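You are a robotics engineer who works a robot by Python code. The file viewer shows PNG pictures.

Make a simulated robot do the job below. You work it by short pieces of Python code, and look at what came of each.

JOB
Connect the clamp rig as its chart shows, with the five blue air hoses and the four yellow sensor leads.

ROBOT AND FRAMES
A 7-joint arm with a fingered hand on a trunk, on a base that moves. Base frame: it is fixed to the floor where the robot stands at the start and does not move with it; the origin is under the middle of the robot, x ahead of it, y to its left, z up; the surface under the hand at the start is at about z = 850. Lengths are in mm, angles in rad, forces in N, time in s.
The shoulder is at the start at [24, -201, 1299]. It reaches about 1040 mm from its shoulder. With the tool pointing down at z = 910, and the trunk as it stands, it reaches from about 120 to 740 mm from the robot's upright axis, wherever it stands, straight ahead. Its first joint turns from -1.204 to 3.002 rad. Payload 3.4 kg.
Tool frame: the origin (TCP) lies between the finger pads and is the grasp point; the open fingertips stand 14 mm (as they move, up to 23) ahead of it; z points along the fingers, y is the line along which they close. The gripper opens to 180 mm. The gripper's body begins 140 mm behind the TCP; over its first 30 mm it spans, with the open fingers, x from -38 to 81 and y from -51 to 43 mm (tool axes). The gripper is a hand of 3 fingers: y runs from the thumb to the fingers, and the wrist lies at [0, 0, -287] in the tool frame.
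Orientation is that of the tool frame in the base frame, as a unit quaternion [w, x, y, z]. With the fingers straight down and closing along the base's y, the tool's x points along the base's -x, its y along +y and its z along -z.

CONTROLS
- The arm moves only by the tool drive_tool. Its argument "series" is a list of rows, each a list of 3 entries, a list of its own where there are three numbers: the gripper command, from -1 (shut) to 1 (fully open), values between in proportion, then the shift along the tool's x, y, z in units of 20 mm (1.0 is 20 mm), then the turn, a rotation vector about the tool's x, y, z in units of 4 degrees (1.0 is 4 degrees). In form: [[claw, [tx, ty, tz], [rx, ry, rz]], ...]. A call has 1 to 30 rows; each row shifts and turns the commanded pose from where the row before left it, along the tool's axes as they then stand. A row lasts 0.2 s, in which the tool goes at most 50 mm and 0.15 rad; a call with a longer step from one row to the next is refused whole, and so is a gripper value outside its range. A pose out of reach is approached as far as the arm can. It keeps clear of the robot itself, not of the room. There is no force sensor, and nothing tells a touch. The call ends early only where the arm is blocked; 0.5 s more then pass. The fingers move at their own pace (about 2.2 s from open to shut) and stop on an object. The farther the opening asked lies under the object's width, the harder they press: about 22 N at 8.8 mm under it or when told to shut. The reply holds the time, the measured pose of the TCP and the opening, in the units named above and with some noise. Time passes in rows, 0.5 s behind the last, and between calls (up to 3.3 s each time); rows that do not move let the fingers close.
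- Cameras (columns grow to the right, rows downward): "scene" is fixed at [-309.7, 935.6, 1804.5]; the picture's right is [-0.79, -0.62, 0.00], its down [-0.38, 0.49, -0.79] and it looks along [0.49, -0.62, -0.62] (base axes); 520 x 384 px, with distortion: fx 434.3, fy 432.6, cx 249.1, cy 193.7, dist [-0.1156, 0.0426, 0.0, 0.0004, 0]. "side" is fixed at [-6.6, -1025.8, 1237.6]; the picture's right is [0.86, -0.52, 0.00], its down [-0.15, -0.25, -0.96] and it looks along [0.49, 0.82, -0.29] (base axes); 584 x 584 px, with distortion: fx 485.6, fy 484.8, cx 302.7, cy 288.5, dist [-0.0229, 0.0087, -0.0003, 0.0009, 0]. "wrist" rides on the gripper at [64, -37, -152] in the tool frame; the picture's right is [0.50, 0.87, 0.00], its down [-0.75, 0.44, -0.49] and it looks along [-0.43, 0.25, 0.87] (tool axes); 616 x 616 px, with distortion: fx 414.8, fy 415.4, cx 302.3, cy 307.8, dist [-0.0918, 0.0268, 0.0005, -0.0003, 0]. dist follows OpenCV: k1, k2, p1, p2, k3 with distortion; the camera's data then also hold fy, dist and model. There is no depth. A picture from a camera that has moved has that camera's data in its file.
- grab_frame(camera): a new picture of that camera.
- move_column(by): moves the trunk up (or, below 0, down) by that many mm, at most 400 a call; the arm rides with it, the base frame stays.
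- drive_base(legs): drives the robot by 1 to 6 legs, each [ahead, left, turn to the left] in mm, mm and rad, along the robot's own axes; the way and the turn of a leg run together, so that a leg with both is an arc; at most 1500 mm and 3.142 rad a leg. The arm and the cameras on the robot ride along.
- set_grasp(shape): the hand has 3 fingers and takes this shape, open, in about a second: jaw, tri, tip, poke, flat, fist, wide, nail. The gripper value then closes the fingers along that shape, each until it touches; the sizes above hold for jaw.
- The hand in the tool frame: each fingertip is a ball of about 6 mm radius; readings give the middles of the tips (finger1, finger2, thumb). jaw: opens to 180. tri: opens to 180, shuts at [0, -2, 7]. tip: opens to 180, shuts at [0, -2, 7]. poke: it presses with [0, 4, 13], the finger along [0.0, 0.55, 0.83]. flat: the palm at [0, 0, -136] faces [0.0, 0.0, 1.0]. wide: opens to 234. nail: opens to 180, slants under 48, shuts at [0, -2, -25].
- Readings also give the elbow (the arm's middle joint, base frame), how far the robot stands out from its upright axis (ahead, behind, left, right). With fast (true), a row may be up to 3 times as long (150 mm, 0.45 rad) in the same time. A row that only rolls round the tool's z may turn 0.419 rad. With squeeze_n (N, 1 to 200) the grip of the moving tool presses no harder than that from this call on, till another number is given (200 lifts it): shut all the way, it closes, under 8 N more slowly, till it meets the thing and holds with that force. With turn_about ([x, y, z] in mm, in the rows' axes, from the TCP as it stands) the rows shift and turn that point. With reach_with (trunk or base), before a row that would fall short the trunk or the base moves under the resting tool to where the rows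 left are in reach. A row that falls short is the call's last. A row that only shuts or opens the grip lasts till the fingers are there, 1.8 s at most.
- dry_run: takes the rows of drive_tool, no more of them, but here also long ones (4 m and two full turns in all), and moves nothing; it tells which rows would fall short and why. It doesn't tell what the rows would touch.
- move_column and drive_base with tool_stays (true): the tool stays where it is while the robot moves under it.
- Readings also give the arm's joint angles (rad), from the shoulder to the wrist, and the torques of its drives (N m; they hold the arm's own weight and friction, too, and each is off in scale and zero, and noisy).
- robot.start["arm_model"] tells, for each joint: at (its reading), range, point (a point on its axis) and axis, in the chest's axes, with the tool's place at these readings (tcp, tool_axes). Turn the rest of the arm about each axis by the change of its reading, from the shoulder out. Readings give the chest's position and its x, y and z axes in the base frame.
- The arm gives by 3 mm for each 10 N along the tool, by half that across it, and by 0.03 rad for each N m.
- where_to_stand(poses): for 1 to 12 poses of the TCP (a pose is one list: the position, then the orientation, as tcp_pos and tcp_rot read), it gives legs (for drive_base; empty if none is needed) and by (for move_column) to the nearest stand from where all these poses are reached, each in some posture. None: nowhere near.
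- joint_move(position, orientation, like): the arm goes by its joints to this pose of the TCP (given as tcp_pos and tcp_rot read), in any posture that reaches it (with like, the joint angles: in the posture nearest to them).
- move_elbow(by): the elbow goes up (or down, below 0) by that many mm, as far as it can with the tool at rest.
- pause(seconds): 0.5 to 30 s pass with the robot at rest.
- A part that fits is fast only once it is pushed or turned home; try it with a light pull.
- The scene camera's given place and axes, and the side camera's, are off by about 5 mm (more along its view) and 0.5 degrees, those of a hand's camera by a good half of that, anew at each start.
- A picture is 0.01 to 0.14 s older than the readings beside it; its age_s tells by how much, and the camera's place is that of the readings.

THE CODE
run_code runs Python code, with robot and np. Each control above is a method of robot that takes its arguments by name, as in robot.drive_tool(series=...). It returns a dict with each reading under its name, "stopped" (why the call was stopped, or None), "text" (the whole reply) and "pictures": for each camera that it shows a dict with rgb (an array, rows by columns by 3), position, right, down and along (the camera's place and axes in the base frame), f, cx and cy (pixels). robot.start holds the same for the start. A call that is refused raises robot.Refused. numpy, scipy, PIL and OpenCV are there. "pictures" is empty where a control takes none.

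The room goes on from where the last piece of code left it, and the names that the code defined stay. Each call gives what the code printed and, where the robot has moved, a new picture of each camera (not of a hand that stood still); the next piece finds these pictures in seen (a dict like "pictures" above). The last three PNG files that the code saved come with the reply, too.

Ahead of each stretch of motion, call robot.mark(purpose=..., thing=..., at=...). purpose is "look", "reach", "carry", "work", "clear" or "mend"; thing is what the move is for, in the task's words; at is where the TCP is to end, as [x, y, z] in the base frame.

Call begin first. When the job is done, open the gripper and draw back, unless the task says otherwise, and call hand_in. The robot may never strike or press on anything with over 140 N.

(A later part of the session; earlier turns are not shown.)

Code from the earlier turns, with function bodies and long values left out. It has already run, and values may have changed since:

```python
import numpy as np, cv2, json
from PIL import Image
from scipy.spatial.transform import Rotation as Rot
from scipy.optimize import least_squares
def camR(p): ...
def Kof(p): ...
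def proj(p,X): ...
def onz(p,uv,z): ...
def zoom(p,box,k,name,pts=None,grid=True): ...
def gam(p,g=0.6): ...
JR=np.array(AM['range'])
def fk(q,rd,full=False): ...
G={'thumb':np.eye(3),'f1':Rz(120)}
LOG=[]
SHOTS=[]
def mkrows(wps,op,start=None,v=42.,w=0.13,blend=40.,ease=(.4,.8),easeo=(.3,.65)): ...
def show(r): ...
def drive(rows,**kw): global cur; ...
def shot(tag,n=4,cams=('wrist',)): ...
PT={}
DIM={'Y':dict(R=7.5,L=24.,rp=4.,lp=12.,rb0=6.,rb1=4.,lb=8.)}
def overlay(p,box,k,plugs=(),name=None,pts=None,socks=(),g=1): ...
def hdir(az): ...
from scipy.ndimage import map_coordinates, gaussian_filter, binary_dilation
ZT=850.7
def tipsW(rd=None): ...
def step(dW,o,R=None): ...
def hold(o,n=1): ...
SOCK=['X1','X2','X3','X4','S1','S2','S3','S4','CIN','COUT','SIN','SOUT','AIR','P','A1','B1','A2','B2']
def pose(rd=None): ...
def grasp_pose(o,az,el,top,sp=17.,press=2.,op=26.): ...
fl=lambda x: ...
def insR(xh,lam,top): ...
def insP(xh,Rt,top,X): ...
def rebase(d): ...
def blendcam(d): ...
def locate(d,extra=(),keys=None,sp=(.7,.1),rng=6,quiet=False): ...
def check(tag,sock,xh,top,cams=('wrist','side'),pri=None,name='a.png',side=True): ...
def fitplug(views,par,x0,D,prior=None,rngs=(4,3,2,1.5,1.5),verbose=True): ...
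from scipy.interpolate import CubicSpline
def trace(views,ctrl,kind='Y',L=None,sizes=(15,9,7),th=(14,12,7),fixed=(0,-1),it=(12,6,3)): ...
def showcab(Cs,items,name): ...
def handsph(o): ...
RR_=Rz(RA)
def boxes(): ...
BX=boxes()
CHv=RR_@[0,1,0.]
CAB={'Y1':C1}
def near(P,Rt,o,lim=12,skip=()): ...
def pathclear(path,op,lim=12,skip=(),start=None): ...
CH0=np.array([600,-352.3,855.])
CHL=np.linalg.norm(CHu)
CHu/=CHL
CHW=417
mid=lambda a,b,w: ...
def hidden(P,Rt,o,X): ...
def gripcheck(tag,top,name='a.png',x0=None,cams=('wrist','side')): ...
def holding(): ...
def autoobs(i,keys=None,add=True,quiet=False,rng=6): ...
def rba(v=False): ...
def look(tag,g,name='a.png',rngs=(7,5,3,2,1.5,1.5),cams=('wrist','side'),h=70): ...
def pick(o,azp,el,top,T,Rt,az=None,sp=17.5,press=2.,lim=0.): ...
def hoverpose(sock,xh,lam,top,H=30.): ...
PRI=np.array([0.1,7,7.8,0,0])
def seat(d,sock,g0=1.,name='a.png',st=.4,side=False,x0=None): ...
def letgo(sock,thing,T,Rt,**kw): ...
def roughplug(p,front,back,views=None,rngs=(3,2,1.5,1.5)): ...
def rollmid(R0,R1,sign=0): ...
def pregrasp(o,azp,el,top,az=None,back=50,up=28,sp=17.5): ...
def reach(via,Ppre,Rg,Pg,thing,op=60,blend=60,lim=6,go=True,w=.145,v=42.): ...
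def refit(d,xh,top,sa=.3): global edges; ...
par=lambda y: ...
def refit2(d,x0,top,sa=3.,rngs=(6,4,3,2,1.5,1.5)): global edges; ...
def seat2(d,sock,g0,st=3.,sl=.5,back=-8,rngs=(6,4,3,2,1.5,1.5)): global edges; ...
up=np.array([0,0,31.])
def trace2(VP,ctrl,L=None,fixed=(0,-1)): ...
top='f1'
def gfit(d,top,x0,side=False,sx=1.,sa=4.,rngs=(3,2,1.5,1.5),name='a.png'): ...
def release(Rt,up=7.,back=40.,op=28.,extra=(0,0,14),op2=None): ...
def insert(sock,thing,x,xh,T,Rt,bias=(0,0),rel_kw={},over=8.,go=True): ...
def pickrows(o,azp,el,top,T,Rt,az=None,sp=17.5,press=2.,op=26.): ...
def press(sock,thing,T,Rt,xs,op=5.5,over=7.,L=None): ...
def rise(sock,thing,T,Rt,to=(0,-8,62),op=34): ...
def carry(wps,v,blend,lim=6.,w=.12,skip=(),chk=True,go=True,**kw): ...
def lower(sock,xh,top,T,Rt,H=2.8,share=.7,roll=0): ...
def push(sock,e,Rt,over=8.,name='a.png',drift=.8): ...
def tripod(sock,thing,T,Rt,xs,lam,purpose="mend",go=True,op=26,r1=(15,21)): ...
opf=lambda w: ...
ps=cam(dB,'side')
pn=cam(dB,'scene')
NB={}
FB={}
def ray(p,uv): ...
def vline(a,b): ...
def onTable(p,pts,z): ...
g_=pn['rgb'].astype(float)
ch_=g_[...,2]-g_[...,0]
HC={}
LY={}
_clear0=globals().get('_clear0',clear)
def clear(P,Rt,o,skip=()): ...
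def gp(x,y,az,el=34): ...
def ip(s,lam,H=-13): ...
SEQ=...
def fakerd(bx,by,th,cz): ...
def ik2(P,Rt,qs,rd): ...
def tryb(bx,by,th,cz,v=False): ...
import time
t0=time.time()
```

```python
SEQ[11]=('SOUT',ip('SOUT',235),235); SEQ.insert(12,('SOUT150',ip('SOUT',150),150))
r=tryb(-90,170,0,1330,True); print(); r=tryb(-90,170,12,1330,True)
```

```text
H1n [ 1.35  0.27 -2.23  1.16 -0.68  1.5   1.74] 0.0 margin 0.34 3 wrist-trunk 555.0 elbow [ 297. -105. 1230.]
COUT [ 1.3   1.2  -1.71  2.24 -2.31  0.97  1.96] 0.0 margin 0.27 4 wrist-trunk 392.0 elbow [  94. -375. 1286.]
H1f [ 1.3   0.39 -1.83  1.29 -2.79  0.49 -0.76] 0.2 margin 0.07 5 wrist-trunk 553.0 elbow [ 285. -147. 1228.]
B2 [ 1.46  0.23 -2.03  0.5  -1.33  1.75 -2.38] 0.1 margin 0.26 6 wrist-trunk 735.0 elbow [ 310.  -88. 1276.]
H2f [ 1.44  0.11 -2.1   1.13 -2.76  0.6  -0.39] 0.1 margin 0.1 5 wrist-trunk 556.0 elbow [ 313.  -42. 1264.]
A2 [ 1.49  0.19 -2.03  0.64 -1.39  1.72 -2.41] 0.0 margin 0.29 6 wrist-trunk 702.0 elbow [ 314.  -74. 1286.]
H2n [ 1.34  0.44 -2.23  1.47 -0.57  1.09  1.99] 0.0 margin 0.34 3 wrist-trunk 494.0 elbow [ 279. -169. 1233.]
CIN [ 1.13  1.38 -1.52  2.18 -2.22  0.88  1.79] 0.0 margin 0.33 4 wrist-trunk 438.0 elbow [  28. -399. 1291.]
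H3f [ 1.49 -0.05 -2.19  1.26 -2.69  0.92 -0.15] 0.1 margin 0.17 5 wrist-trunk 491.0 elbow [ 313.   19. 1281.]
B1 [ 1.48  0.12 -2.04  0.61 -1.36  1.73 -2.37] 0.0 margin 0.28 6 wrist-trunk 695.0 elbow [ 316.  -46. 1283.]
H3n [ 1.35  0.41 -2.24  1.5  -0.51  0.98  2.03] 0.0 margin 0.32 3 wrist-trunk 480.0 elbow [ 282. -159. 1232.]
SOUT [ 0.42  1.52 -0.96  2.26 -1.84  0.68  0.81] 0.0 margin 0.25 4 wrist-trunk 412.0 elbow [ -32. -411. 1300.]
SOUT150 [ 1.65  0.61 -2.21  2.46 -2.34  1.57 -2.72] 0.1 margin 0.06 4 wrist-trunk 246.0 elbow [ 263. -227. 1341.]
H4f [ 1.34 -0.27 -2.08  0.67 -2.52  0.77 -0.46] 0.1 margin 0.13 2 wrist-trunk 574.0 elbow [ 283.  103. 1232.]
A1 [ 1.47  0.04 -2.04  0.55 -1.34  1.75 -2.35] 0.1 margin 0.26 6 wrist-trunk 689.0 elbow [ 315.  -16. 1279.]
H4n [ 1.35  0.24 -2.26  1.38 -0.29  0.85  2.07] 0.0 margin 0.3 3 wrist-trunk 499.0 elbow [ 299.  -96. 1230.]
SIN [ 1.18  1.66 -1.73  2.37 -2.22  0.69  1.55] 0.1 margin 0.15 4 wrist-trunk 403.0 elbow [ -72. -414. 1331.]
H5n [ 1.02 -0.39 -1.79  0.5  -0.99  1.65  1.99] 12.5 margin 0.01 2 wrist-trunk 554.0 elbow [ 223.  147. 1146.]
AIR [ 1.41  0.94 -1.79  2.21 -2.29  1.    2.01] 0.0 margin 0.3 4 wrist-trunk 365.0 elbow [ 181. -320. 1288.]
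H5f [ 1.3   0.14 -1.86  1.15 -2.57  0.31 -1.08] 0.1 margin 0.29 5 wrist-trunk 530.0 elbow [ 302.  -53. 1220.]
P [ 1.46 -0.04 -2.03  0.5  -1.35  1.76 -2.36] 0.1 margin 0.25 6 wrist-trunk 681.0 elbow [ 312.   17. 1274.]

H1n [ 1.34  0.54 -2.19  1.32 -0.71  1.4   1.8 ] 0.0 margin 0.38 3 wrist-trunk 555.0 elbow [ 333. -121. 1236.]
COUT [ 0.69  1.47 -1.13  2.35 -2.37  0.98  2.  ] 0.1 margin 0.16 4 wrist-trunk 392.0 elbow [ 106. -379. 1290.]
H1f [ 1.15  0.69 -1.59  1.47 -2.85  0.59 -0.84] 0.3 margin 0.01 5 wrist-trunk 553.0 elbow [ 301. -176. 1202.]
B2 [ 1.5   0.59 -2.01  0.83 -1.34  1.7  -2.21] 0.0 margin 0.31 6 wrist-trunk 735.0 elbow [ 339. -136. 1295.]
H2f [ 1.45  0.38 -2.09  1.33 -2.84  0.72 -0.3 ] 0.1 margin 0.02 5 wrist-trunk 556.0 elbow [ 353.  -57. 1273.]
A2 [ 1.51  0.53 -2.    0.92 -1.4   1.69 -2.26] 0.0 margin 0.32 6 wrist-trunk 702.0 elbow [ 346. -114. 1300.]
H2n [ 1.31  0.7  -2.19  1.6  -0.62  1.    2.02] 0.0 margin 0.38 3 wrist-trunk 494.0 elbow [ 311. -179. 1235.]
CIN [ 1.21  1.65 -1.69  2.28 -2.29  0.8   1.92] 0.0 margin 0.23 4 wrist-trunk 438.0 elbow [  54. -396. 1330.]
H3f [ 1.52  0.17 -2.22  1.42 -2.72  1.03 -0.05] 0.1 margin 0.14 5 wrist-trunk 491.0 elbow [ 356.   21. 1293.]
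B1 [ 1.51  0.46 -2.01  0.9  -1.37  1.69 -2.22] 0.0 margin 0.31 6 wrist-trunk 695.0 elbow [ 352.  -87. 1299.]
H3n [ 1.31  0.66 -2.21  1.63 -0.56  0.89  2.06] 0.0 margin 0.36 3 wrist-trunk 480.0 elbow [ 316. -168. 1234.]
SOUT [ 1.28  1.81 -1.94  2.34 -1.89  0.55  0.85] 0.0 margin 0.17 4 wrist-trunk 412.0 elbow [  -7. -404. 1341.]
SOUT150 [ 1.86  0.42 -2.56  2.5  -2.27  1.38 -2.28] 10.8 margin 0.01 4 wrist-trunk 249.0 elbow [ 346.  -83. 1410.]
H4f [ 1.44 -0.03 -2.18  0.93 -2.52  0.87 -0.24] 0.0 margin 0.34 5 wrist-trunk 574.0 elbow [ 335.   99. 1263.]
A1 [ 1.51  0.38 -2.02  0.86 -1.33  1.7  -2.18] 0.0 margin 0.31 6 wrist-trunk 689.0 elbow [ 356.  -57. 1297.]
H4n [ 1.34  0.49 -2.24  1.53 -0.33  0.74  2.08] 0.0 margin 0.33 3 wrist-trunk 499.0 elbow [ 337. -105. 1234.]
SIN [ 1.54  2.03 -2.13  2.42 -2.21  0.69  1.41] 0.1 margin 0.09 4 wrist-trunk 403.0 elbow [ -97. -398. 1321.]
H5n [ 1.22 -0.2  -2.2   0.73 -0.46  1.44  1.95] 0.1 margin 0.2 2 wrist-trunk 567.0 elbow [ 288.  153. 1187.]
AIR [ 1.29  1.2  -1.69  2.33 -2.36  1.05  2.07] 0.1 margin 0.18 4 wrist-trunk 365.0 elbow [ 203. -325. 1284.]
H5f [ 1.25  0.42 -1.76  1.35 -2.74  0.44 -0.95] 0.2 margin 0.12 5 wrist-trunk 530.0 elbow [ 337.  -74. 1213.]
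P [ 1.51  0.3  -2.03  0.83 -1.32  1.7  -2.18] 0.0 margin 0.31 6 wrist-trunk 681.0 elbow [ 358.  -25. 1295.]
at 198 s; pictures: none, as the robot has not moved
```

```python
SEQ=[('H1n',gp(209,171,173),173),('COUT',ip('COUT',205),205),('H1f',gp(691,207,25),25),('B2',ip('B2',30),30),('H2f',gp(710,262,18),18),('CIN',ip('CIN',200),200),
 ('H3f',gp(646,302,9),9),('SOUT',ip('SOUT',230),230),('H4f',gp(715,358,4),4),('A1',ip('A1',42),42),('SIN',ip('SIN',220),220),
 ('H5n',gp(144,478,172),172),('AIR',ip('AIR',215),215),('H5f',gp(620,400,45),45),('H5f0',gp(631,430,0),0)]
print([s[0] for s in SEQ]); t0=time.time()
for b in ((-90,175,0,1250),(-90,175,0,1200),(-90,160,10,1250),(-60,160,8,1250),(-130,160,15,1250),(-130,160,15,1200),(-150,330,20,1250),(-150,330,20,1310),(-150,270,18,1270),(-170,330,30,1280)):
    r=tryb(*b); print(b,r[:,0].round(2).tolist(),round(time.time()-t0))
```

```text
['H1n', 'COUT', 'H1f', 'B2', 'H2f', 'CIN', 'H3f', 'SOUT', 'H4f', 'A1', 'SIN', 'H5n', 'AIR', 'H5f', 'H5f0']
(-90, 175, 0, 1250) [0.44, 0.23, 0.26, 0.17, 0.24, 0.3, 0.22, 0.12, 0.23, 0.18, 0.2, 0.08, 0.26, 0.45, 0.09] 2
(-90, 175, 0, 1200) [0.4, 0.21, 0.38, 0.11, 0.32, 0.28, 0.26, 0.09, 0.29, 0.12, 0.17, 0.11, 0.25, 0.58, 0.13] 4
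(-90, 160, 10, 1250) [0.47, 0.13, 0.17, 0.19, 0.18, 0.2, 0.21, 0.03, 0.38, 0.2, 0.11, 0.24, 0.16, 0.31, 0.23] 6
(-60, 160, 8, 1250) [0.47, 0.06, 0.12, 0.2, 0.15, 0.13, 0.2, -0.09, 0.35, 0.21, 0.06, 0.22, 0.09, 0.24, 0.2] 8
(-130, 160, 15, 1250) [0.48, 0.2, 0.23, 0.18, 0.22, 0.27, 0.22, 0.1, 0.42, 0.18, 0.17, 0.32, 0.23, 0.4, 0.31] 10
(-130, 160, 15, 1200) [0.42, 0.18, 0.35, 0.11, 0.3, 0.25, 0.25, 0.06, 0.41, 0.12, 0.14, 0.36, 0.22, 0.53, 0.37] 12
(-150, 330, 20, 1250) [0.32, 0.45, 0.58, 0.18, 0.26, 0.44, 0.07, 0.25, 0.22, 0.19, 0.2, 0.47, 0.36, 0.73, 0.24] 15
(-150, 330, 20, 1310) [0.39, 0.51, 0.45, 0.27, 0.12, 0.5, -0.04, 0.31, 0.16, 0.28, 0.26, 0.38, 0.42, 0.59, 0.22] 17
(-150, 270, 18, 1270) [0.39, 0.37, 0.36, 0.2, 0.18, 0.5, 0.09, 0.33, 0.28, 0.22, 0.29, 0.42, 0.32, 0.52, 0.32] 19
(-170, 330, 30, 1280) [0.36, 0.31, 0.52, 0.23, 0.18, 0.26, -0.02, 0.09, 0.15, 0.24, 0.05, 0.46, 0.39, 0.64, 0.2] 22
at 198 s; pictures: none, as the robot has not moved
```

```python
for b in ((-145,200,16,1255),(-150,215,15,1255)):
    r=tryb(*b); print(b,r[:,0].round(2).tolist())
q=[s for s in SHOTS if s['tag']=='S3_left'][-1]['pc']; print('posts',[onz(q,u,0.).round() for u in((200,515),(250,567),(490,610),(375,557))])
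T,Rt=pose(); path=[]; b=np.array([3.8,.4]); th=-.003; legs=[[-118,85,.13],[-10,120,.15]]; Pl=Rot.from_euler('z',-th).as_matrix()@(T-[*b,0]); Rl=Rot.from_euler('z',-th).as_matrix()@Rt
for lg in legs:
    for i in range(10):
        Rz_=Rot.from_euler('z',th+lg[2]/20).as_matrix(); b=b+(Rz_@[lg[0]/10,lg[1]/10,0])[:2]; th+=lg[2]/10; Rz_=Rot.from_euler('z',th).as_matrix(); path.append((Rz_@Pl+[*b,0],Rz_@Rl))
    print(b.round(),np.degrees(th).round(1),'front left wheel',(b+(Rz_@[256,239,0])[:2]).round(),'rear',[(b+(Rz_@[-256,s*239,0])[:2]).round() for s in(1,-1)],path[-1][0].round())
CAB['Y3']=CubicSpline(np.linspace(0,1,5),[PT['X1']+up,[505,-163,1030],[455,-220,1105],[400,-278,1030],PT['S2']+up])(np.linspace(0,1,90))
print(pathclear(path,40,60))
```

```text
(-145, 200, 16, 1255) [0.43, 0.27, 0.28, 0.18, 0.21, 0.36, 0.18, 0.19, 0.38, 0.19, 0.28, 0.42, 0.27, 0.47, 0.4]
(-150, 215, 15, 1255) [0.41, 0.31, 0.32, 0.17, 0.23, 0.41, 0.17, 0.23, 0.38, 0.19, 0.32, 0.42, 0.3, 0.53, 0.39]
posts [array([-724., 1161.,    0.]), array([-1185.,  1274.,     0.]), array([-2428.,   523.,     0.]), array([-1501.,   729.,     0.])]
[-119.   78.] 7.3 front left wheel [105. 347.] rear [array([-403.,  283.]), array([-343., -192.])] [413.  21. 969.]
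[-153.  193.] 15.9 front left wheel [ 28. 493.] rear [array([-465.,  353.]), array([-334., -107.])] [382. 217. 969.]
{'hub': (58.3, 'f1d', 0), 'man': (47.1, 'f1d', 1), 'plugX1': (42.8, 'f2d', 0), '~Y2': (59.8, 'f2d', 0), '~Y3': (8.2, 'f2d', 0), 'air': (47.0, 'f1d', 13)}
at 198 s; pictures: none, as the robot has not moved
```

```python
robot.mark(purpose="reach",thing="near plug of the first blue hose",at=[227,171,866])
r=robot.drive_base(legs=[[-118,85,.13],[-5,132,.14]]); cur=r; LOG.append({k:v for k,v in r.items() if k!='pictures'}); show(r); print(r['robot x, y, heading'],r['stopped'])
if not r['stopped']:
    r=robot.move_column(by=-50,tool_stays=True); cur=r; show(r); print(r['stopped'])
d=rebase(shot('stand2',6,('wrist','side','scene'))); i=len(SHOTS)-1
pw=blendcam(d); overlay(pw,(0,0,616,616),2,[(*fl(LY[k]),DIM['B']) for k in LY if (fl(LY[k])[0]-pw['position'])@pw['along']>60],'a.png',socks=[PT[k] for k in SOCK if (PT[k]-pw['position'])@pw['along']>60],g=.8)
```

```text
t 200.9 stopped None tcp [386.0, 223.9, 969.5] [0.086, 0.615, 0.749, -0.229] open 39.7 tips [[23.0, 12.6, 8.1], [-22.3, 12.6, 7.4], [0.3, -26.1, 6.8]]
   q [1.712, 0.29, -2.03, 1.208, -1.358, 1.719, -2.222] tq [26.35, 1.23, 8.23, -0.55, 0.65, 0.27, 0.08] elbow [307.4, 39.3, 1339.8] chest [-145.8, 205.5, 1304.8]
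[-154.5, 205.7, 0.261] None
t 202.3 stopped None tcp [385.4, 221.3, 969.8] [0.086, 0.615, 0.749, -0.229] open 39.7 tips [[23.0, 12.6, 8.1], [-22.3, 12.6, 7.4], [0.3, -26.1, 6.8]]
   q [1.803, 0.311, -2.007, 1.255, -1.321, 1.778, -2.211] tq [24.7, 0.26, 8.31, -1.56, 0.68, 0.26, 0.09] elbow [308.1, 32.5, 1318.0] chest [-138.7, 206.3, 1256.9]
None
at 202 s; pictures: scene, wrist, side, a.png
```

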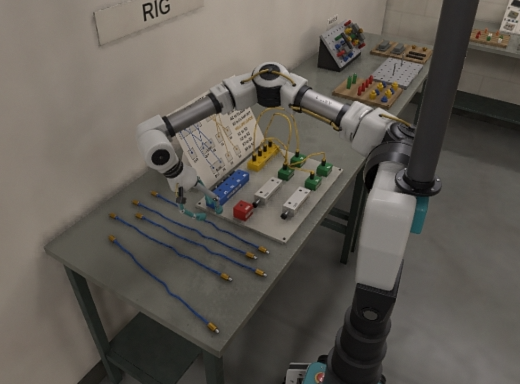

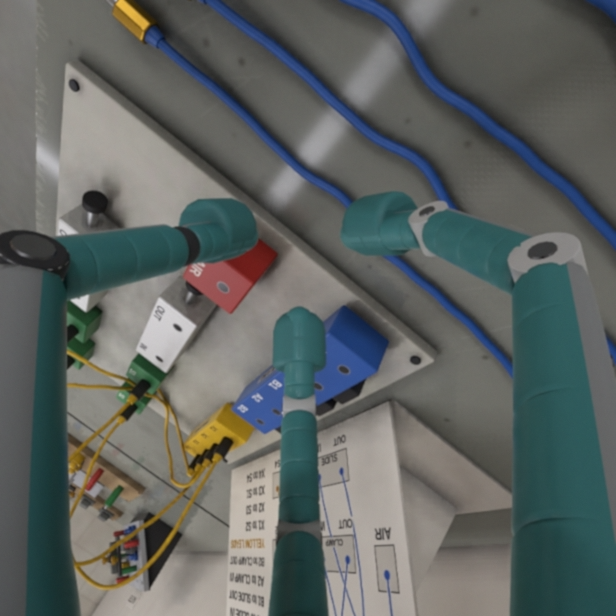

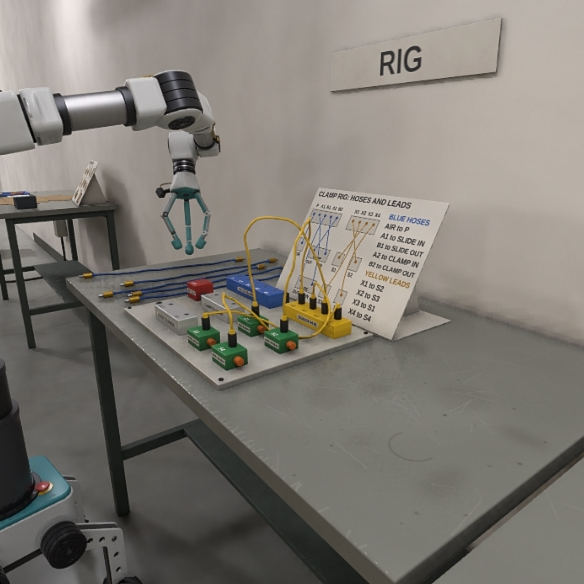

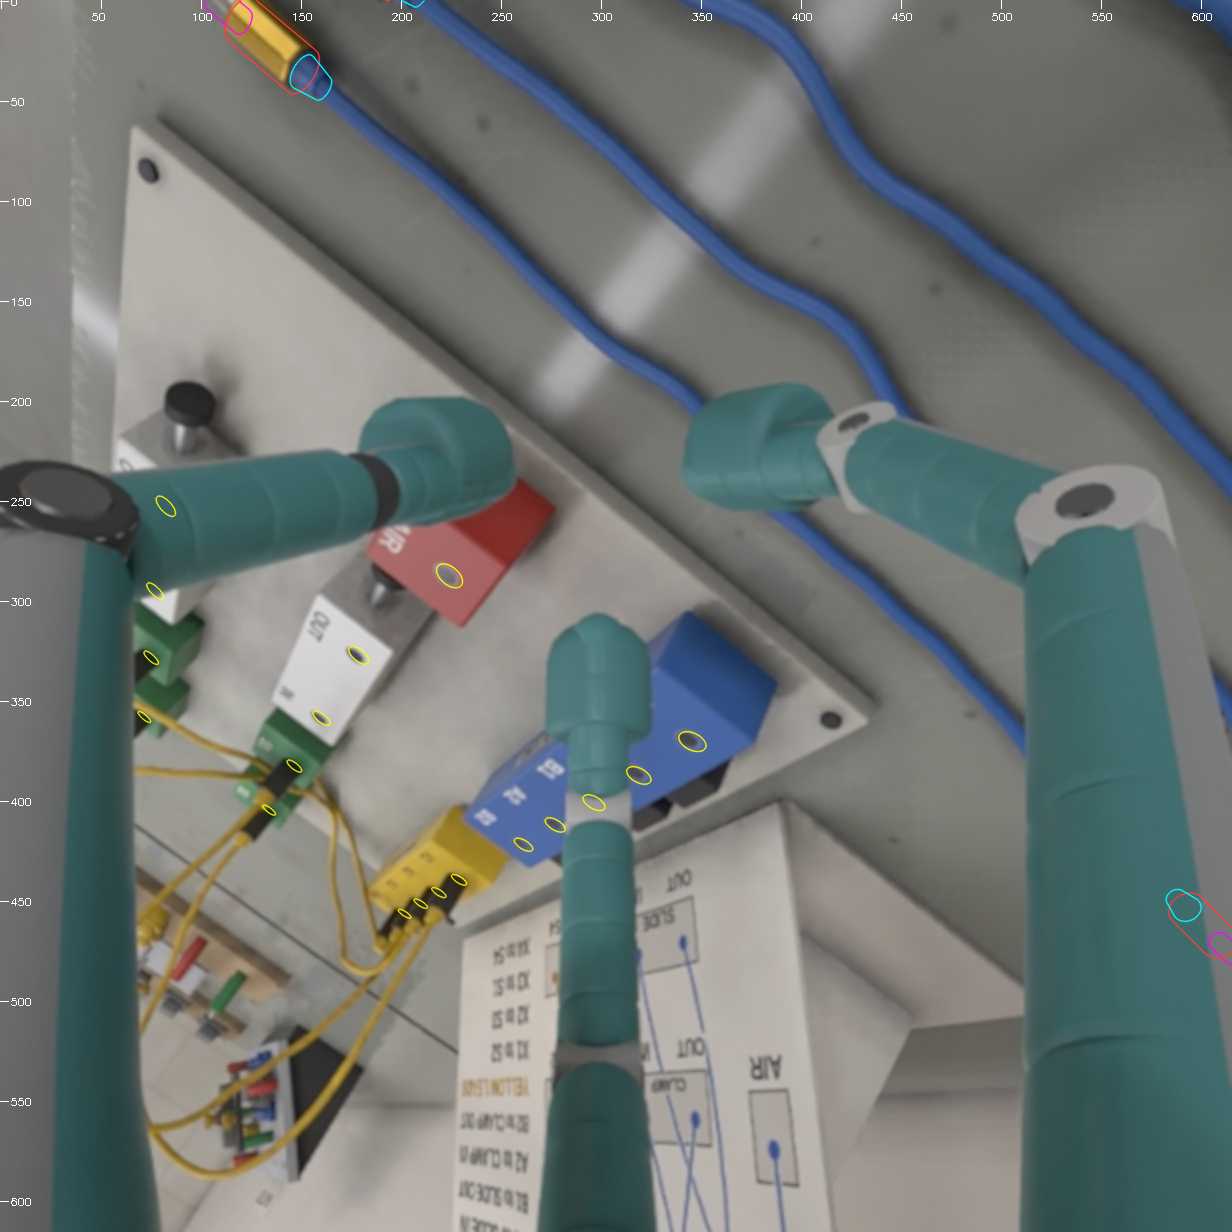

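```python
ob=autoobs(i); T,Rt,pc=locate(d)
old={k:PT[k].copy() for k in SOCK}; rba()
print({k:(PT[k]-old[k]).round(1).tolist() for k in SOCK}); print({k:PT[k].round(1).tolist() for k in ('P','A1','B1','A2','B2','AIR','CIN','COUT','SIN','SOUT')})
T,Rt,pc=locate(d)
x=fitplug([pc],fl,LY['H1n'],DIM['B'],rngs=(4,3,2,1.5)); LY['H1n']=x
Image.fromarray(np.hstack([overlay(pc,(100,0,180,60),9,[(*fl(x),DIM['B'])],g=.8),zoom(gam(pc,.8),(100,0,180,60),9,None)])).save('a.png')
print('plate corners',onz(pc,(66.5,62),861.5),onz(pc,(434,359),861.5),'chart corner',onz(pc,(391,401),853),CH0,CHu,CHv,CHL,CHW)
a,b=onz(pc,(225,14),854),onz(pc,(230,8),854); print(np.linalg.norm(a-b))
```

```text
78 CIN [158.92 358.58] [-1.38 -0.02] [54.43  1.    4.29  0.08]
78 COUT [177.09 327.19] [-1.78 -0.  ] [66.09  1.    4.13  0.1 ]
locate ['CIN', 'COUT'] shift [ 0.81  0.46 -0.53] turn [-0.01  0.09  0.  ] res [[-0.1, 0.0], [0.2, -0.0]]
wrist cal [1.05 3.97 5.34 0.14 0.04 0.16]
{'X1': [-0.1, 0.1, -0.1], 'X2': [-0.2, 0.2, -0.2], 'X3': [-0.1, 0.1, -0.2], 'X4': [-0.1, 0.0, -0.2], 'S1': [-0.1, 0.3, -0.0], 'S2': [-0.2, 0.2, -0.1], 'S3': [-0.2, 0.2, -0.1], 'S4': [-0.2, 0.2, -0.1], 'CIN': [-0.4, -0.4, 0.2], 'COUT': [-0.5, -0.7, 0.2], 'SIN': [-0.4, -0.2, 0.3], 'SOUT': [-0.4, -0.3, 0.2], 'AIR': [-0.5, -0.5, 0.1], 'P': [-0.7, -0.8, -0.2], 'A1': [0.0, 0.0, 0.0], 'B1': [-0.5, -0.6, -0.7], 'A2': [-0.4, -0.1, -0.2], 'B2': [-0.6, -0.7, -0.2]}
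{'P': [480.3, 105.3, 896.8], 'A1': [485.4, 66.4, 897.5], 'B1': [489.1, 26.1, 896.8], 'A2': [493.1, -13.7, 896.8], 'B2': [497.4, -53.1, 896.8], 'AIR': [371.4, 89.6, 903.0], 'CIN': [376.2, -91.5, 896.7], 'COUT': [367.6, -12.1, 896.8], 'SIN': [266.9, -103.6, 896.8], 'SOUT': [258.2, -24.2, 896.8]}
locate ['CIN', 'COUT'] shift [ 0.36  0.11 -0.14] turn [-0.01  0.04 -0.01] res [[0.0, 0.0], [0.0, 0.0]]
fit [208.97 172.91 181.11] n [98] med 0.17 sd [0.19 0.2  0.65]
plate corners [182.85 108.09 861.5 ] [526.83 146.09 861.5 ] chart corner [560.62  64.31 853.  ] [ 600.  -352.3  855. ] [0.5  0.05 0.87] [-0.11  0.99  0.  ] 299.8350379792196 417
4.758999505748577
at 202 s; pictures: a.png
```

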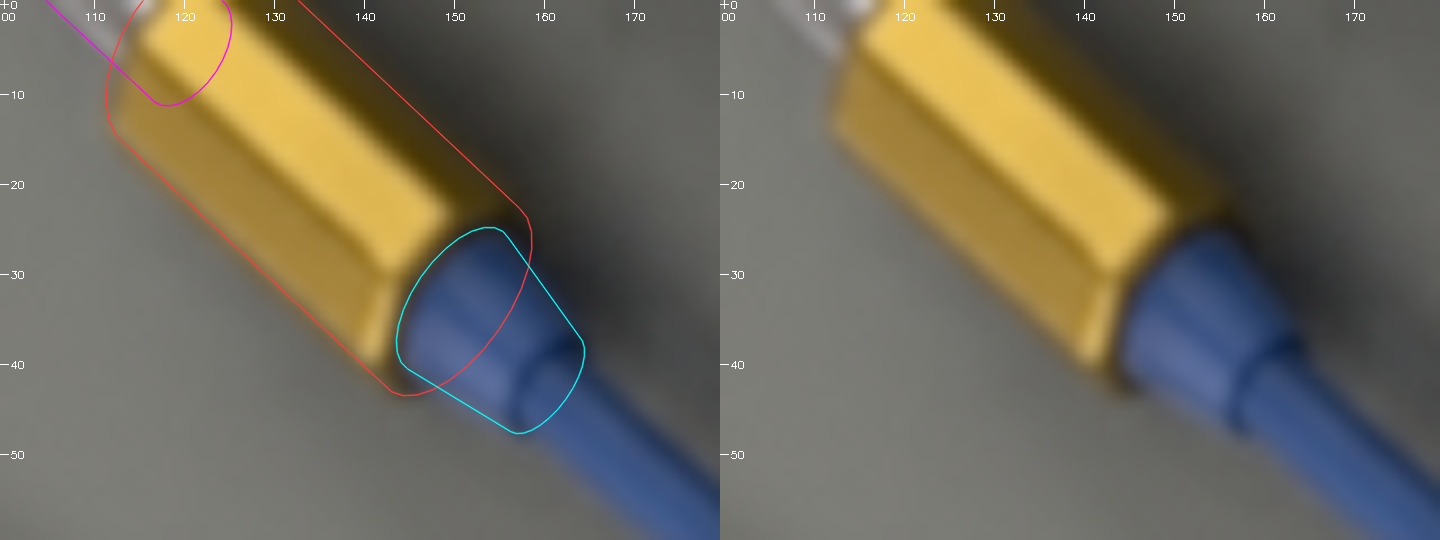

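```python
PT['A1']=(PT['P']+PT['B1'])/2
def reach(via,Ppre,Rg,o,azp,el,azh,thing,op=56,blend=60,lim=6,go=True,w=.145,v=42.,skip=(),start=None):
    rows=mkrows(via+[(Ppre,Rg)],op,blend=blend,w=w,v=v,start=start); cl=pathclear(mkrows.path,op,25,skip=skip); print(len(rows),'rows',cl); fast=w>.149
    r2,Pg,_=pickrows(o,azp,el,top,Ppre,Rg,az=azh); print('at the plug',near(Pg,Rg,26,10,skip=('table',)+tuple(skip)))
    al=rows+r2
    if len(al)>30: al=mkrows(via+[(Ppre,Rg)],op,blend=blend,w=w*1.7,v=v*1.7,start=start)+r2
    dr=robot.dry_run(series=al[:30])['text']
    if not go or 'every row is in reach' not in dr or any(v_[0]<lim and(k[0]!='~' and v_[2]>0) for k,v_ in cl.items()): print('NOT RUN',dr); return False
    robot.mark(purpose="reach",thing=thing,at=Pg.tolist()); oe=op(1.) if callable(op) else op
    return not drive(rows+hold(oe,1),**({'fast':True} if fast else {}))['stopped']
o,t=fl(LY['H1n']); azp=LY['H1n'][2]; azh=azp-10
Ppre,Rg,Pg=pregrasp(o,azp,36,top,az=azh); T,Rt=pose(); f=rollmid(Rt,Rg,1)
via=[(np.array([355,205,980.]),f(.33,.2)),(np.array([315,180,965.]),f(.68,.58))]
ok=reach(via,Ppre,Rg,o,azp,36,azh,"near plug of the first blue hose",op=lambda w:np.interp(w,[0,.6],[40,54]),w=.26,skip=('H1n',))
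if ok: d,T,Rt,o,azp=look('H1n_pre',[o[0],o[1],azp])
```

```text
swing 54 roll 246
19 rows {'air': (16.8, 'thm', 16)}
at the plug {'plate': (1.1, 'thm'), '~H2': (1.3, 'f2m'), 'H2n': (2.3, 'f2m')}
t 207.6 stopped None tcp [267.8, 166.8, 922.3] [-0.428, -0.165, 0.875, 0.153] open 53.0 tips [[29.4, 15.8, 8.3], [-29.8, 16.0, 6.8], [0.0, -32.2, 7.4]]
   q [1.627, 0.7, -2.19, 1.333, -0.644, 1.621, 1.824] tq [22.45, -0.35, 8.16, 0.39, 0.78, 0.32, 0.14] elbow [286.2, -119.2, 1246.7] chest [-138.9, 205.3, 1254.5]
fit [209.03 172.41 181.74] n [115] med 0.21 sd [0.15 0.18 0.56]
at 208 s; pictures: scene, wrist, side, a.png
```

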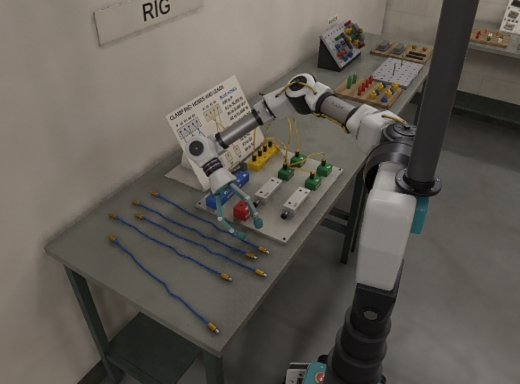

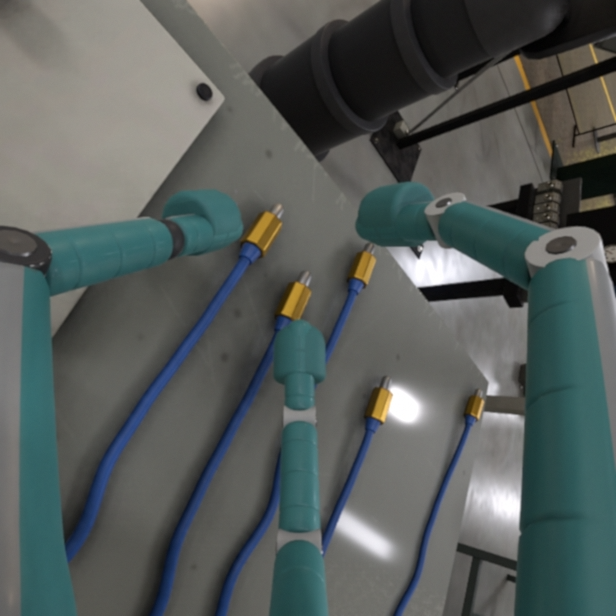

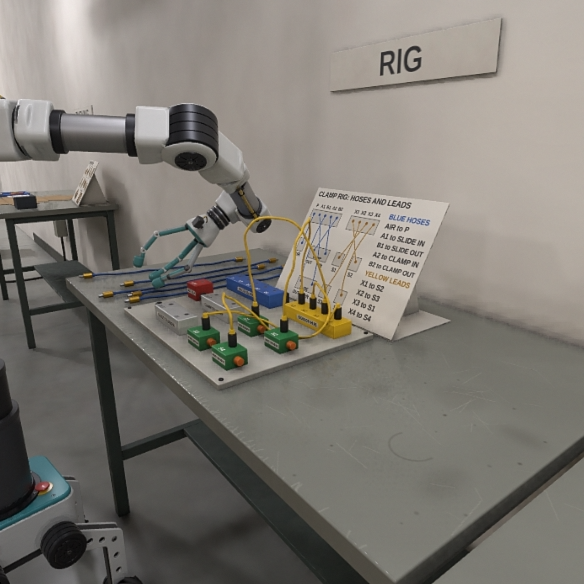

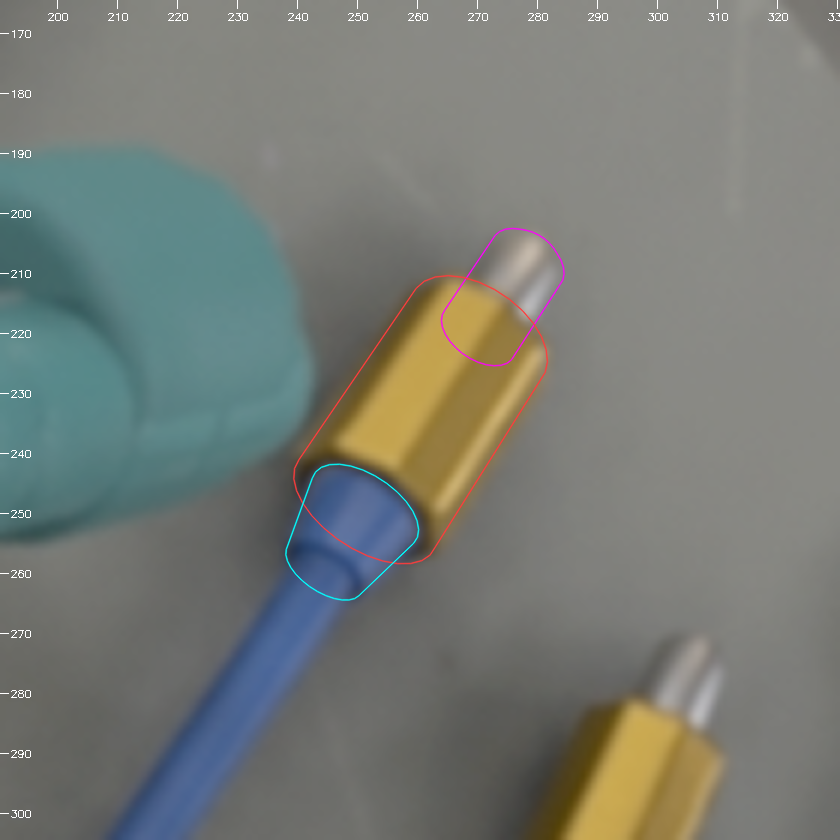

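```python
pc=d['pc']; LY['H1n']=np.r_[o[:2],azp]
for h in ('H2','H3','H4','H5'): LY[h+'n']=fitplug([pc],fl,LY[h+'n'],DIM['B'],rngs=(6,4,3,2,1.5))
im=overlay(pc,(220,180,520,480),4,[(*fl(LY[h+'n']),DIM['B']) for h in NB],'a.png',pts=proj(pc,np.r_[HC['H2'][:30],HC['H1'][:30],HC['H3'][:30]]),g=.8)
print(onz(pc,(225,98),861.5),onz(pc,(140,213),861.5)@RR_,onz(pc,(225,98),861.5)@RR_)
for da in (-8,-10,-12):
  for el in (34,36):
    _,Rg,Pg=pregrasp(o,azp,el,top,az=azp+da); print(da,el,near(Pg,Rg,26,6,skip=('table','H1n')),near(Pg,Rg,23,6,skip=('table','H1n')))
```

```text
fit [224.82 213.9  186.07] n [95] med 0.09 sd [0.17 0.18 0.71]
fit [160.29 251.14 184.95] n [91] med 0.15 sd [0.24 0.23 0.86]
fit [228.2  324.92 183.32] n [98] med 0.20 sd [0.2  0.3  1.01]
fit [143.22 477.15 171.51] n [65] med 0.36 sd [0.42 0.7  1.94]
[182.09 107.81 861.5 ] [278.75  87.13 861.5 ] [192.94  86.9  861.5 ]
-8 34 {'~H2': (-0.6, 'f2m'), 'H2n': (0.0, 'f2m'), 'plate': (0.7, 'thm')} {'~H2': (0.7, 'f2m'), 'H2n': (0.8, 'f2m'), 'plate': (1.6, 'thm')}
-8 36 {'~H2': (0.0, 'f2m'), 'H2n': (0.1, 'f2m'), 'plate': (2.0, 'thm')} {'H2n': (0.9, 'f2m'), '~H2': (1.3, 'f2m'), 'plate': (3.1, 'thm')}
-10 34 {'plate': (0.0, 'thm'), '~H2': (0.6, 'f2m'), 'H2n': (1.8, 'f2m')} {'plate': (0.9, 'thm'), '~H2': (1.8, 'f2m'), 'H2n': (2.5, 'f2m')}
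-10 36 {'plate': (1.1, 'thm'), '~H2': (1.2, 'f2m'), 'H2n': (1.7, 'f2d')} {'plate': (2.3, 'thm'), '~H2': (2.4, 'f2m'), 'H2n': (2.5, 'f2m')}
-12 34 {'plate': (-0.7, 'thm'), '~H2': (2.0, 'f2m'), 'H2n': (3.0, 'f2d')} {'plate': (0.4, 'thm'), '~H2': (3.2, 'f2m'), 'H2n': (3.9, 'f2d')}
-12 36 {'plate': (0.3, 'thm'), '~H2': (2.5, 'f2m'), 'H2n': (2.9, 'f2d')} {'plate': (1.5, 'thm'), '~H2': (3.6, 'f2m'), 'H2n': (3.8, 'f2d')}
at 208 s; pictures: a.png
```

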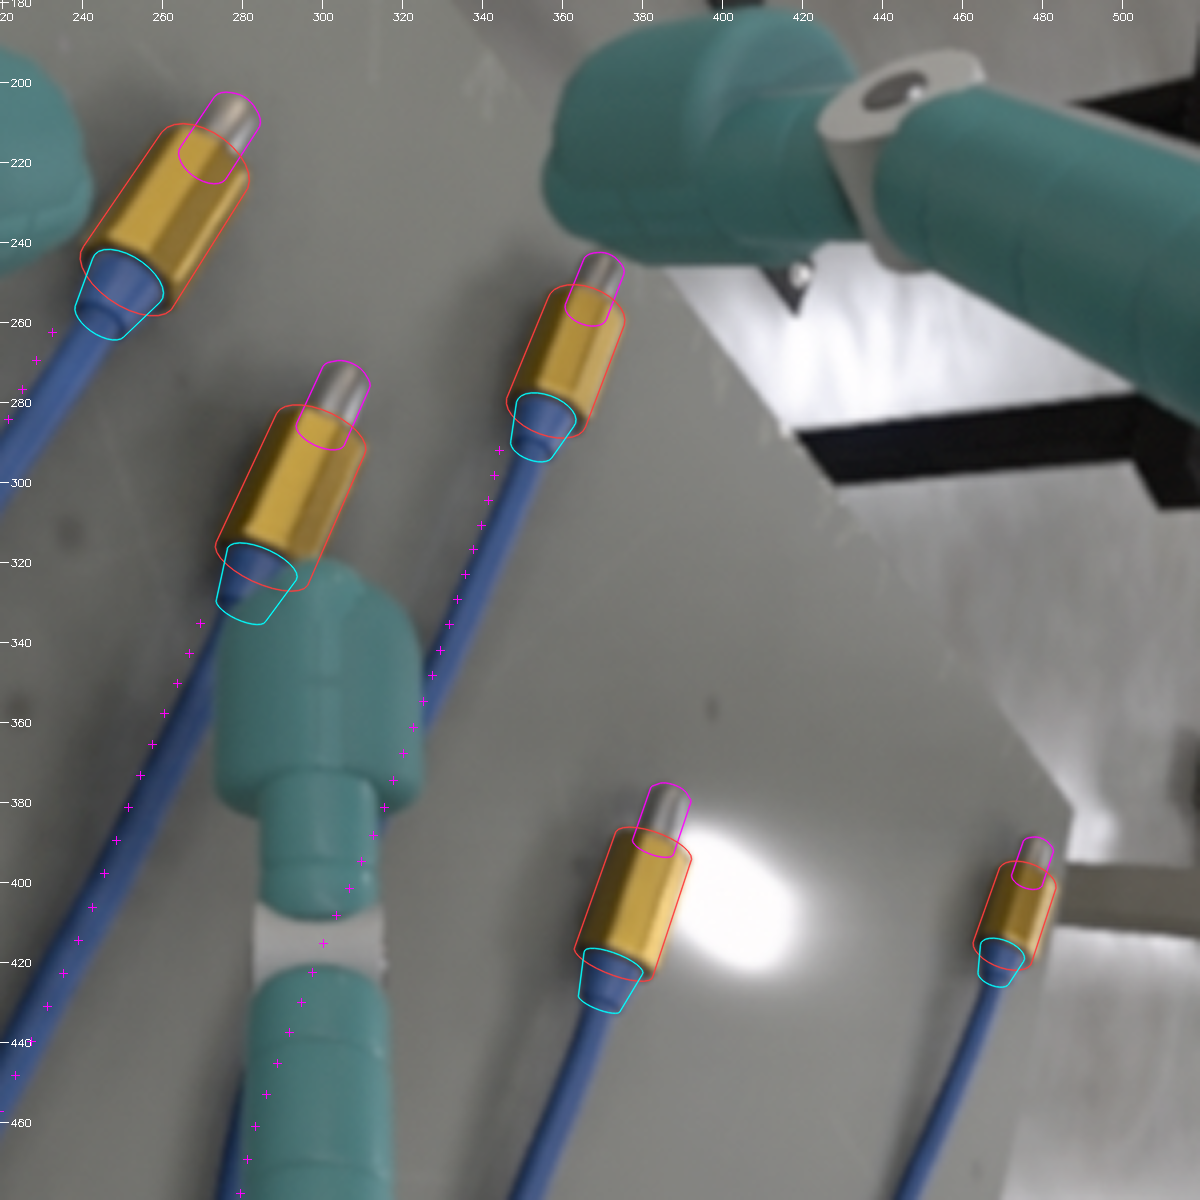

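```python
def pick(o,azp,el,top,T,Rt,az=None,sp=17.5,press=2.3,lim=0.,op=26.,back=7.,skip=(),go=True):
    az=azp if az is None else az; oo=o-sp*hdir(azp)+sp*hdir(az); Pg,Rg=grasp_pose(oo,az,el,top,sp=sp,press=press)
    opf=lambda w:np.interp(w,[0,.3],[op+12,op])
    rows=mkrows([(Pg+[0,0,17]-back*hdir(az),Rg),(Pg,Rg)],opf,start=(T,Rt),v=[18,8],blend=10,ease=(.5,),easeo=(.35,.7))
    cl=pathclear(mkrows.path,opf,15,skip=('table',)+tuple(skip)); print('grasp',Pg,cl); dr=robot.dry_run(series=rows)['text']
    if not go or 'every row is in reach' not in dr or any(v[0]<lim for k,v in cl.items() if k[0]!='~'): print('NOT RUN',dr); return None
    drive(rows+[step([0,0,-.3],op,Rg),step([0,0,-.3],21,Rg),step([0,0,0],21,Rg)]+hold(13,2)); print('tips',tipsW()[:,2],np.array(cur['fingertips'])@G[top])
    return Pg,Rg
r_=pick(o,azp,35,top,T,Rt,az=azp-10,op=24.5,back=1,skip=('H1n',))
if r_:
    Pg,Rg=r_; d=rebase(shot('H1n_closed',4,('wrist','side'))); xh=gfit(d,top,[0,6,7,33,-3],rngs=(5,3,2,1.5,1.5),side=True); print(cur['opening'])
```

```text
grasp [227.97 172.72 866.2 ] {'H2n': (2.1, 'f2m', 6), 'plate': (1.0, 'thm', 6), '~H2': (1.3, 'f2m', 6), 'air': (10.6, 'thp', 6), '~H1': (14.5, 'f2d', 6)}
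t 211.2 stopped None tcp [227.8, 174.7, 866.2] [-0.438, -0.165, 0.871, 0.151] open 20.5 tips [[6.9, 3.0, 4.9], [-9.7, 8.6, 6.3], [-0.4, -12.2, 5.3]]
   q [1.494, 0.705, -2.135, 1.377, -0.716, 1.532, 1.85] tq [20.29, 0.84, 7.55, -0.05, -0.08, -0.67, 0.07] elbow [286.0, -121.0, 1204.9] chest [-139.8, 205.0, 1254.3]
tips [870.15 859.81 858.52] [[ -0.85  -7.48   4.9 ]
 [ 12.3    4.1    6.3 ]
 [-10.37   6.45   5.3 ]]
fit [ 0.25  5.79  6.62 29.73 -7.69] n [72, 5] med 0.16 sd [0.3  0.21 0.81 1.01 0.55]
   s -11.8 side -0.7 up 12.4 dist 12.4
   s -18.1 side -12.1 up 0.5 dist 12.1
   s -17.0 side 10.7 up 1.1 dist 10.7
tip [-3.63 -8.46 31.58]
20.5
at 211 s; pictures: scene, wrist, side, a.png
```

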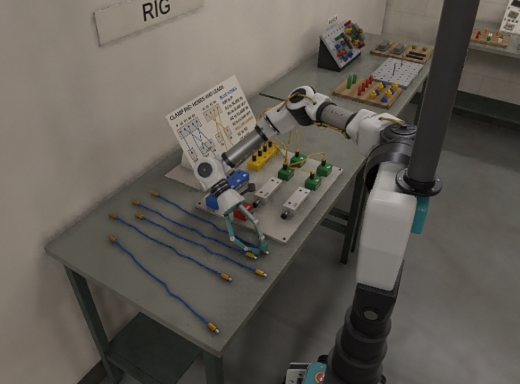

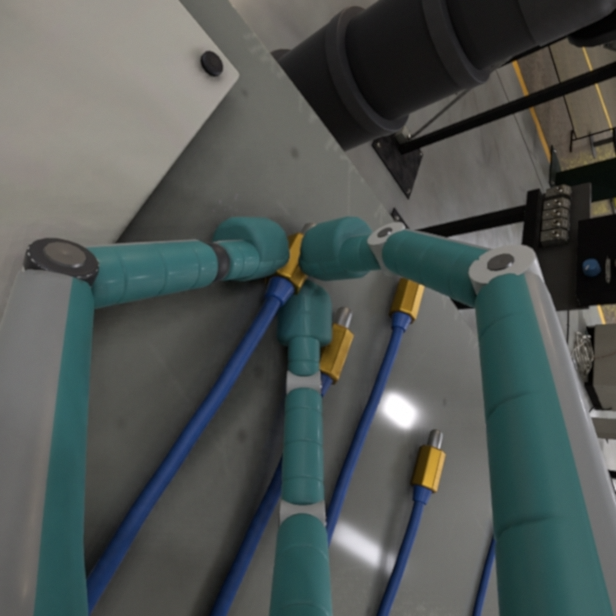

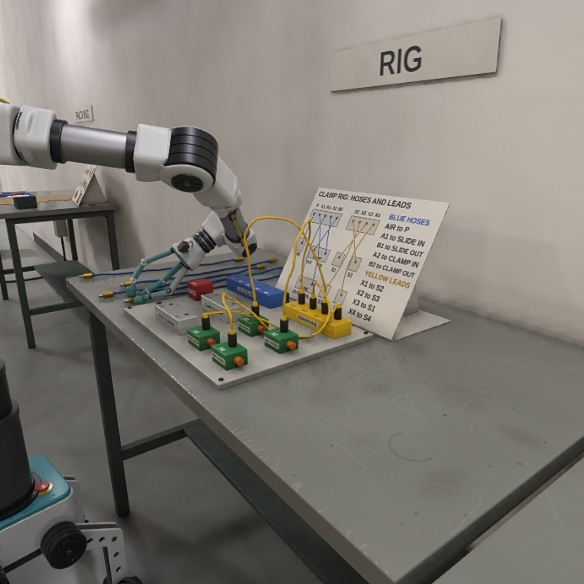

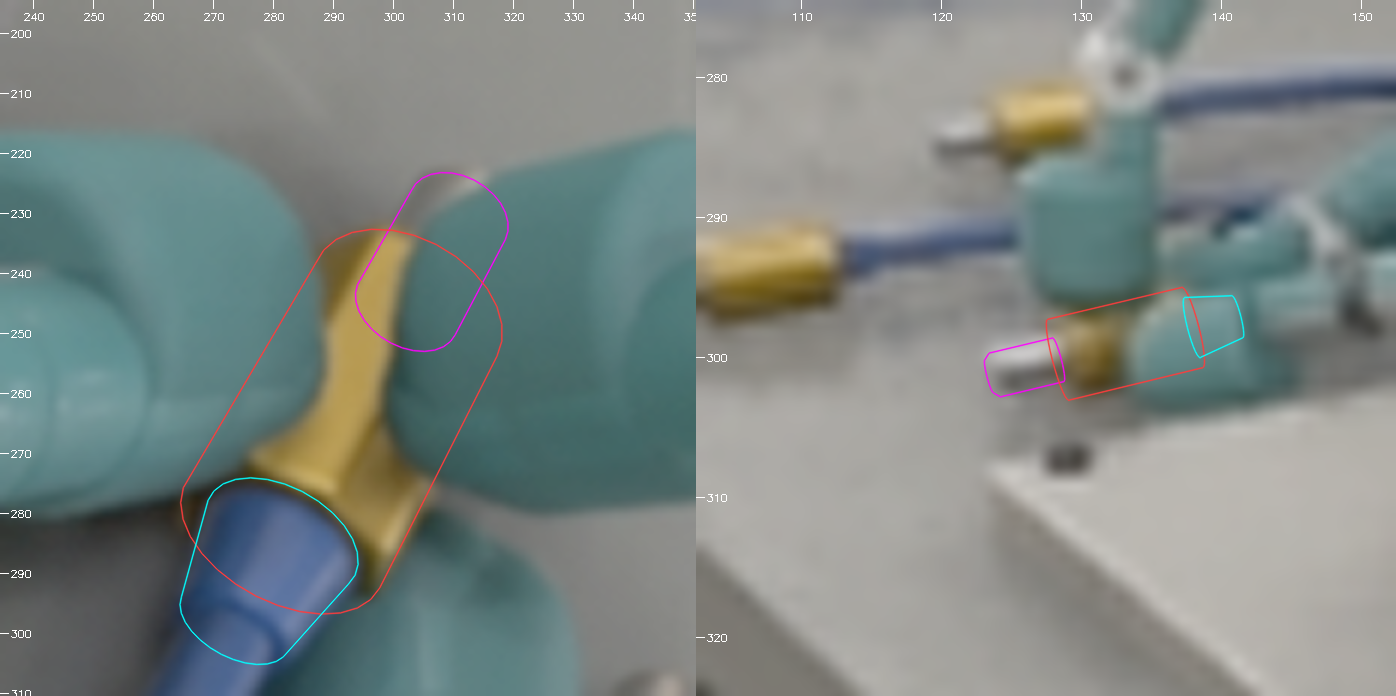

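```python
OP=13; LY.pop('H1n'); CAB.pop('H1'); xh=np.array([0,6.,7.4,28,-6.]); lam=208
Ph,Ri=hoverpose('COUT',xh,lam,top,H=28); T,Rt=pose()
wps=[(T+[6,-2,30],Rt),(np.array([285,115,965.]),mid(Rt,Ri,.42)),(np.array([345,15,985.]),mid(Rt,Ri,.92)),(Ph,Ri)]
robot.mark(purpose="carry",thing="near plug of the first blue hose to CLAMP OUT",at=Ph.tolist())
ok=carry(wps,v=[22,42,42,20],blend=[20,60,25],lim=6,w=.13)
if ok:
    d,T,Rt,x=check('COUT_hover','COUT',xh,top,pri=PRI); print(cur['opening'])
```

```text
at depth {'cl': (-2.9, 'f1d')}
17 rows {'air': (14.2, 'thp', 0), 'plate': (8.0, 'thm', 0), '~H2': (6.5, 'f2m', 0), 'H2n': (4.5, 'f2d', 0)}
t 212.4 stopped None tcp [236.6, 167.3, 897.8] [-0.419, -0.178, 0.878, 0.146] open 19.9 tips [[4.1, 2.0, 3.4], [-11.0, 5.5, 5.9], [0.0, -12.8, 5.1]]
   q [1.564, 0.745, -2.117, 1.436, -0.74, 1.553, 1.876] tq [22.38, 0.48, 8.95, 0.6, 0.88, 0.45, 0.08] elbow [282.0, -132.2, 1227.4] chest [-138.6, 204.9, 1256.6]
held 21.4 47
t 216.2 stopped None tcp [363.2, -17.5, 958.1] [0.245, -0.459, 0.853, 0.042] open 20.1 tips [[5.4, 2.0, 3.7], [-11.1, 5.9, 5.5], [0.0, -12.8, 5.1]]
   q [1.988, 1.724, -2.028, 2.166, -1.696, 1.04, 1.314] tq [6.2, -6.02, 9.15, 2.43, 0.58, -0.63, 0.15] elbow [7.3, -356.4, 1229.0] chest [-141.2, 201.9, 1253.6]
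locate ['CIN', 'COUT', 'SOUT'] shift [-0.81 -0.41 -0.79] turn [0.02 0.02 0.02] res [[0.2, 0.0], [-0.2, 0.0], [0.0, -0.1]]
fit [-0.27  7.36  8.17 31.22 -3.9 ] n [66] med 0.23 sd [0.23 0.23 0.69 1.15 0.53]
tip g [-2.24 -7.64 32.91] tip - COUT [ 2.11 -0.09 28.01] axis [-3.43  0.13]
20.1
at 220 s; pictures: scene, wrist, side, a.png
```

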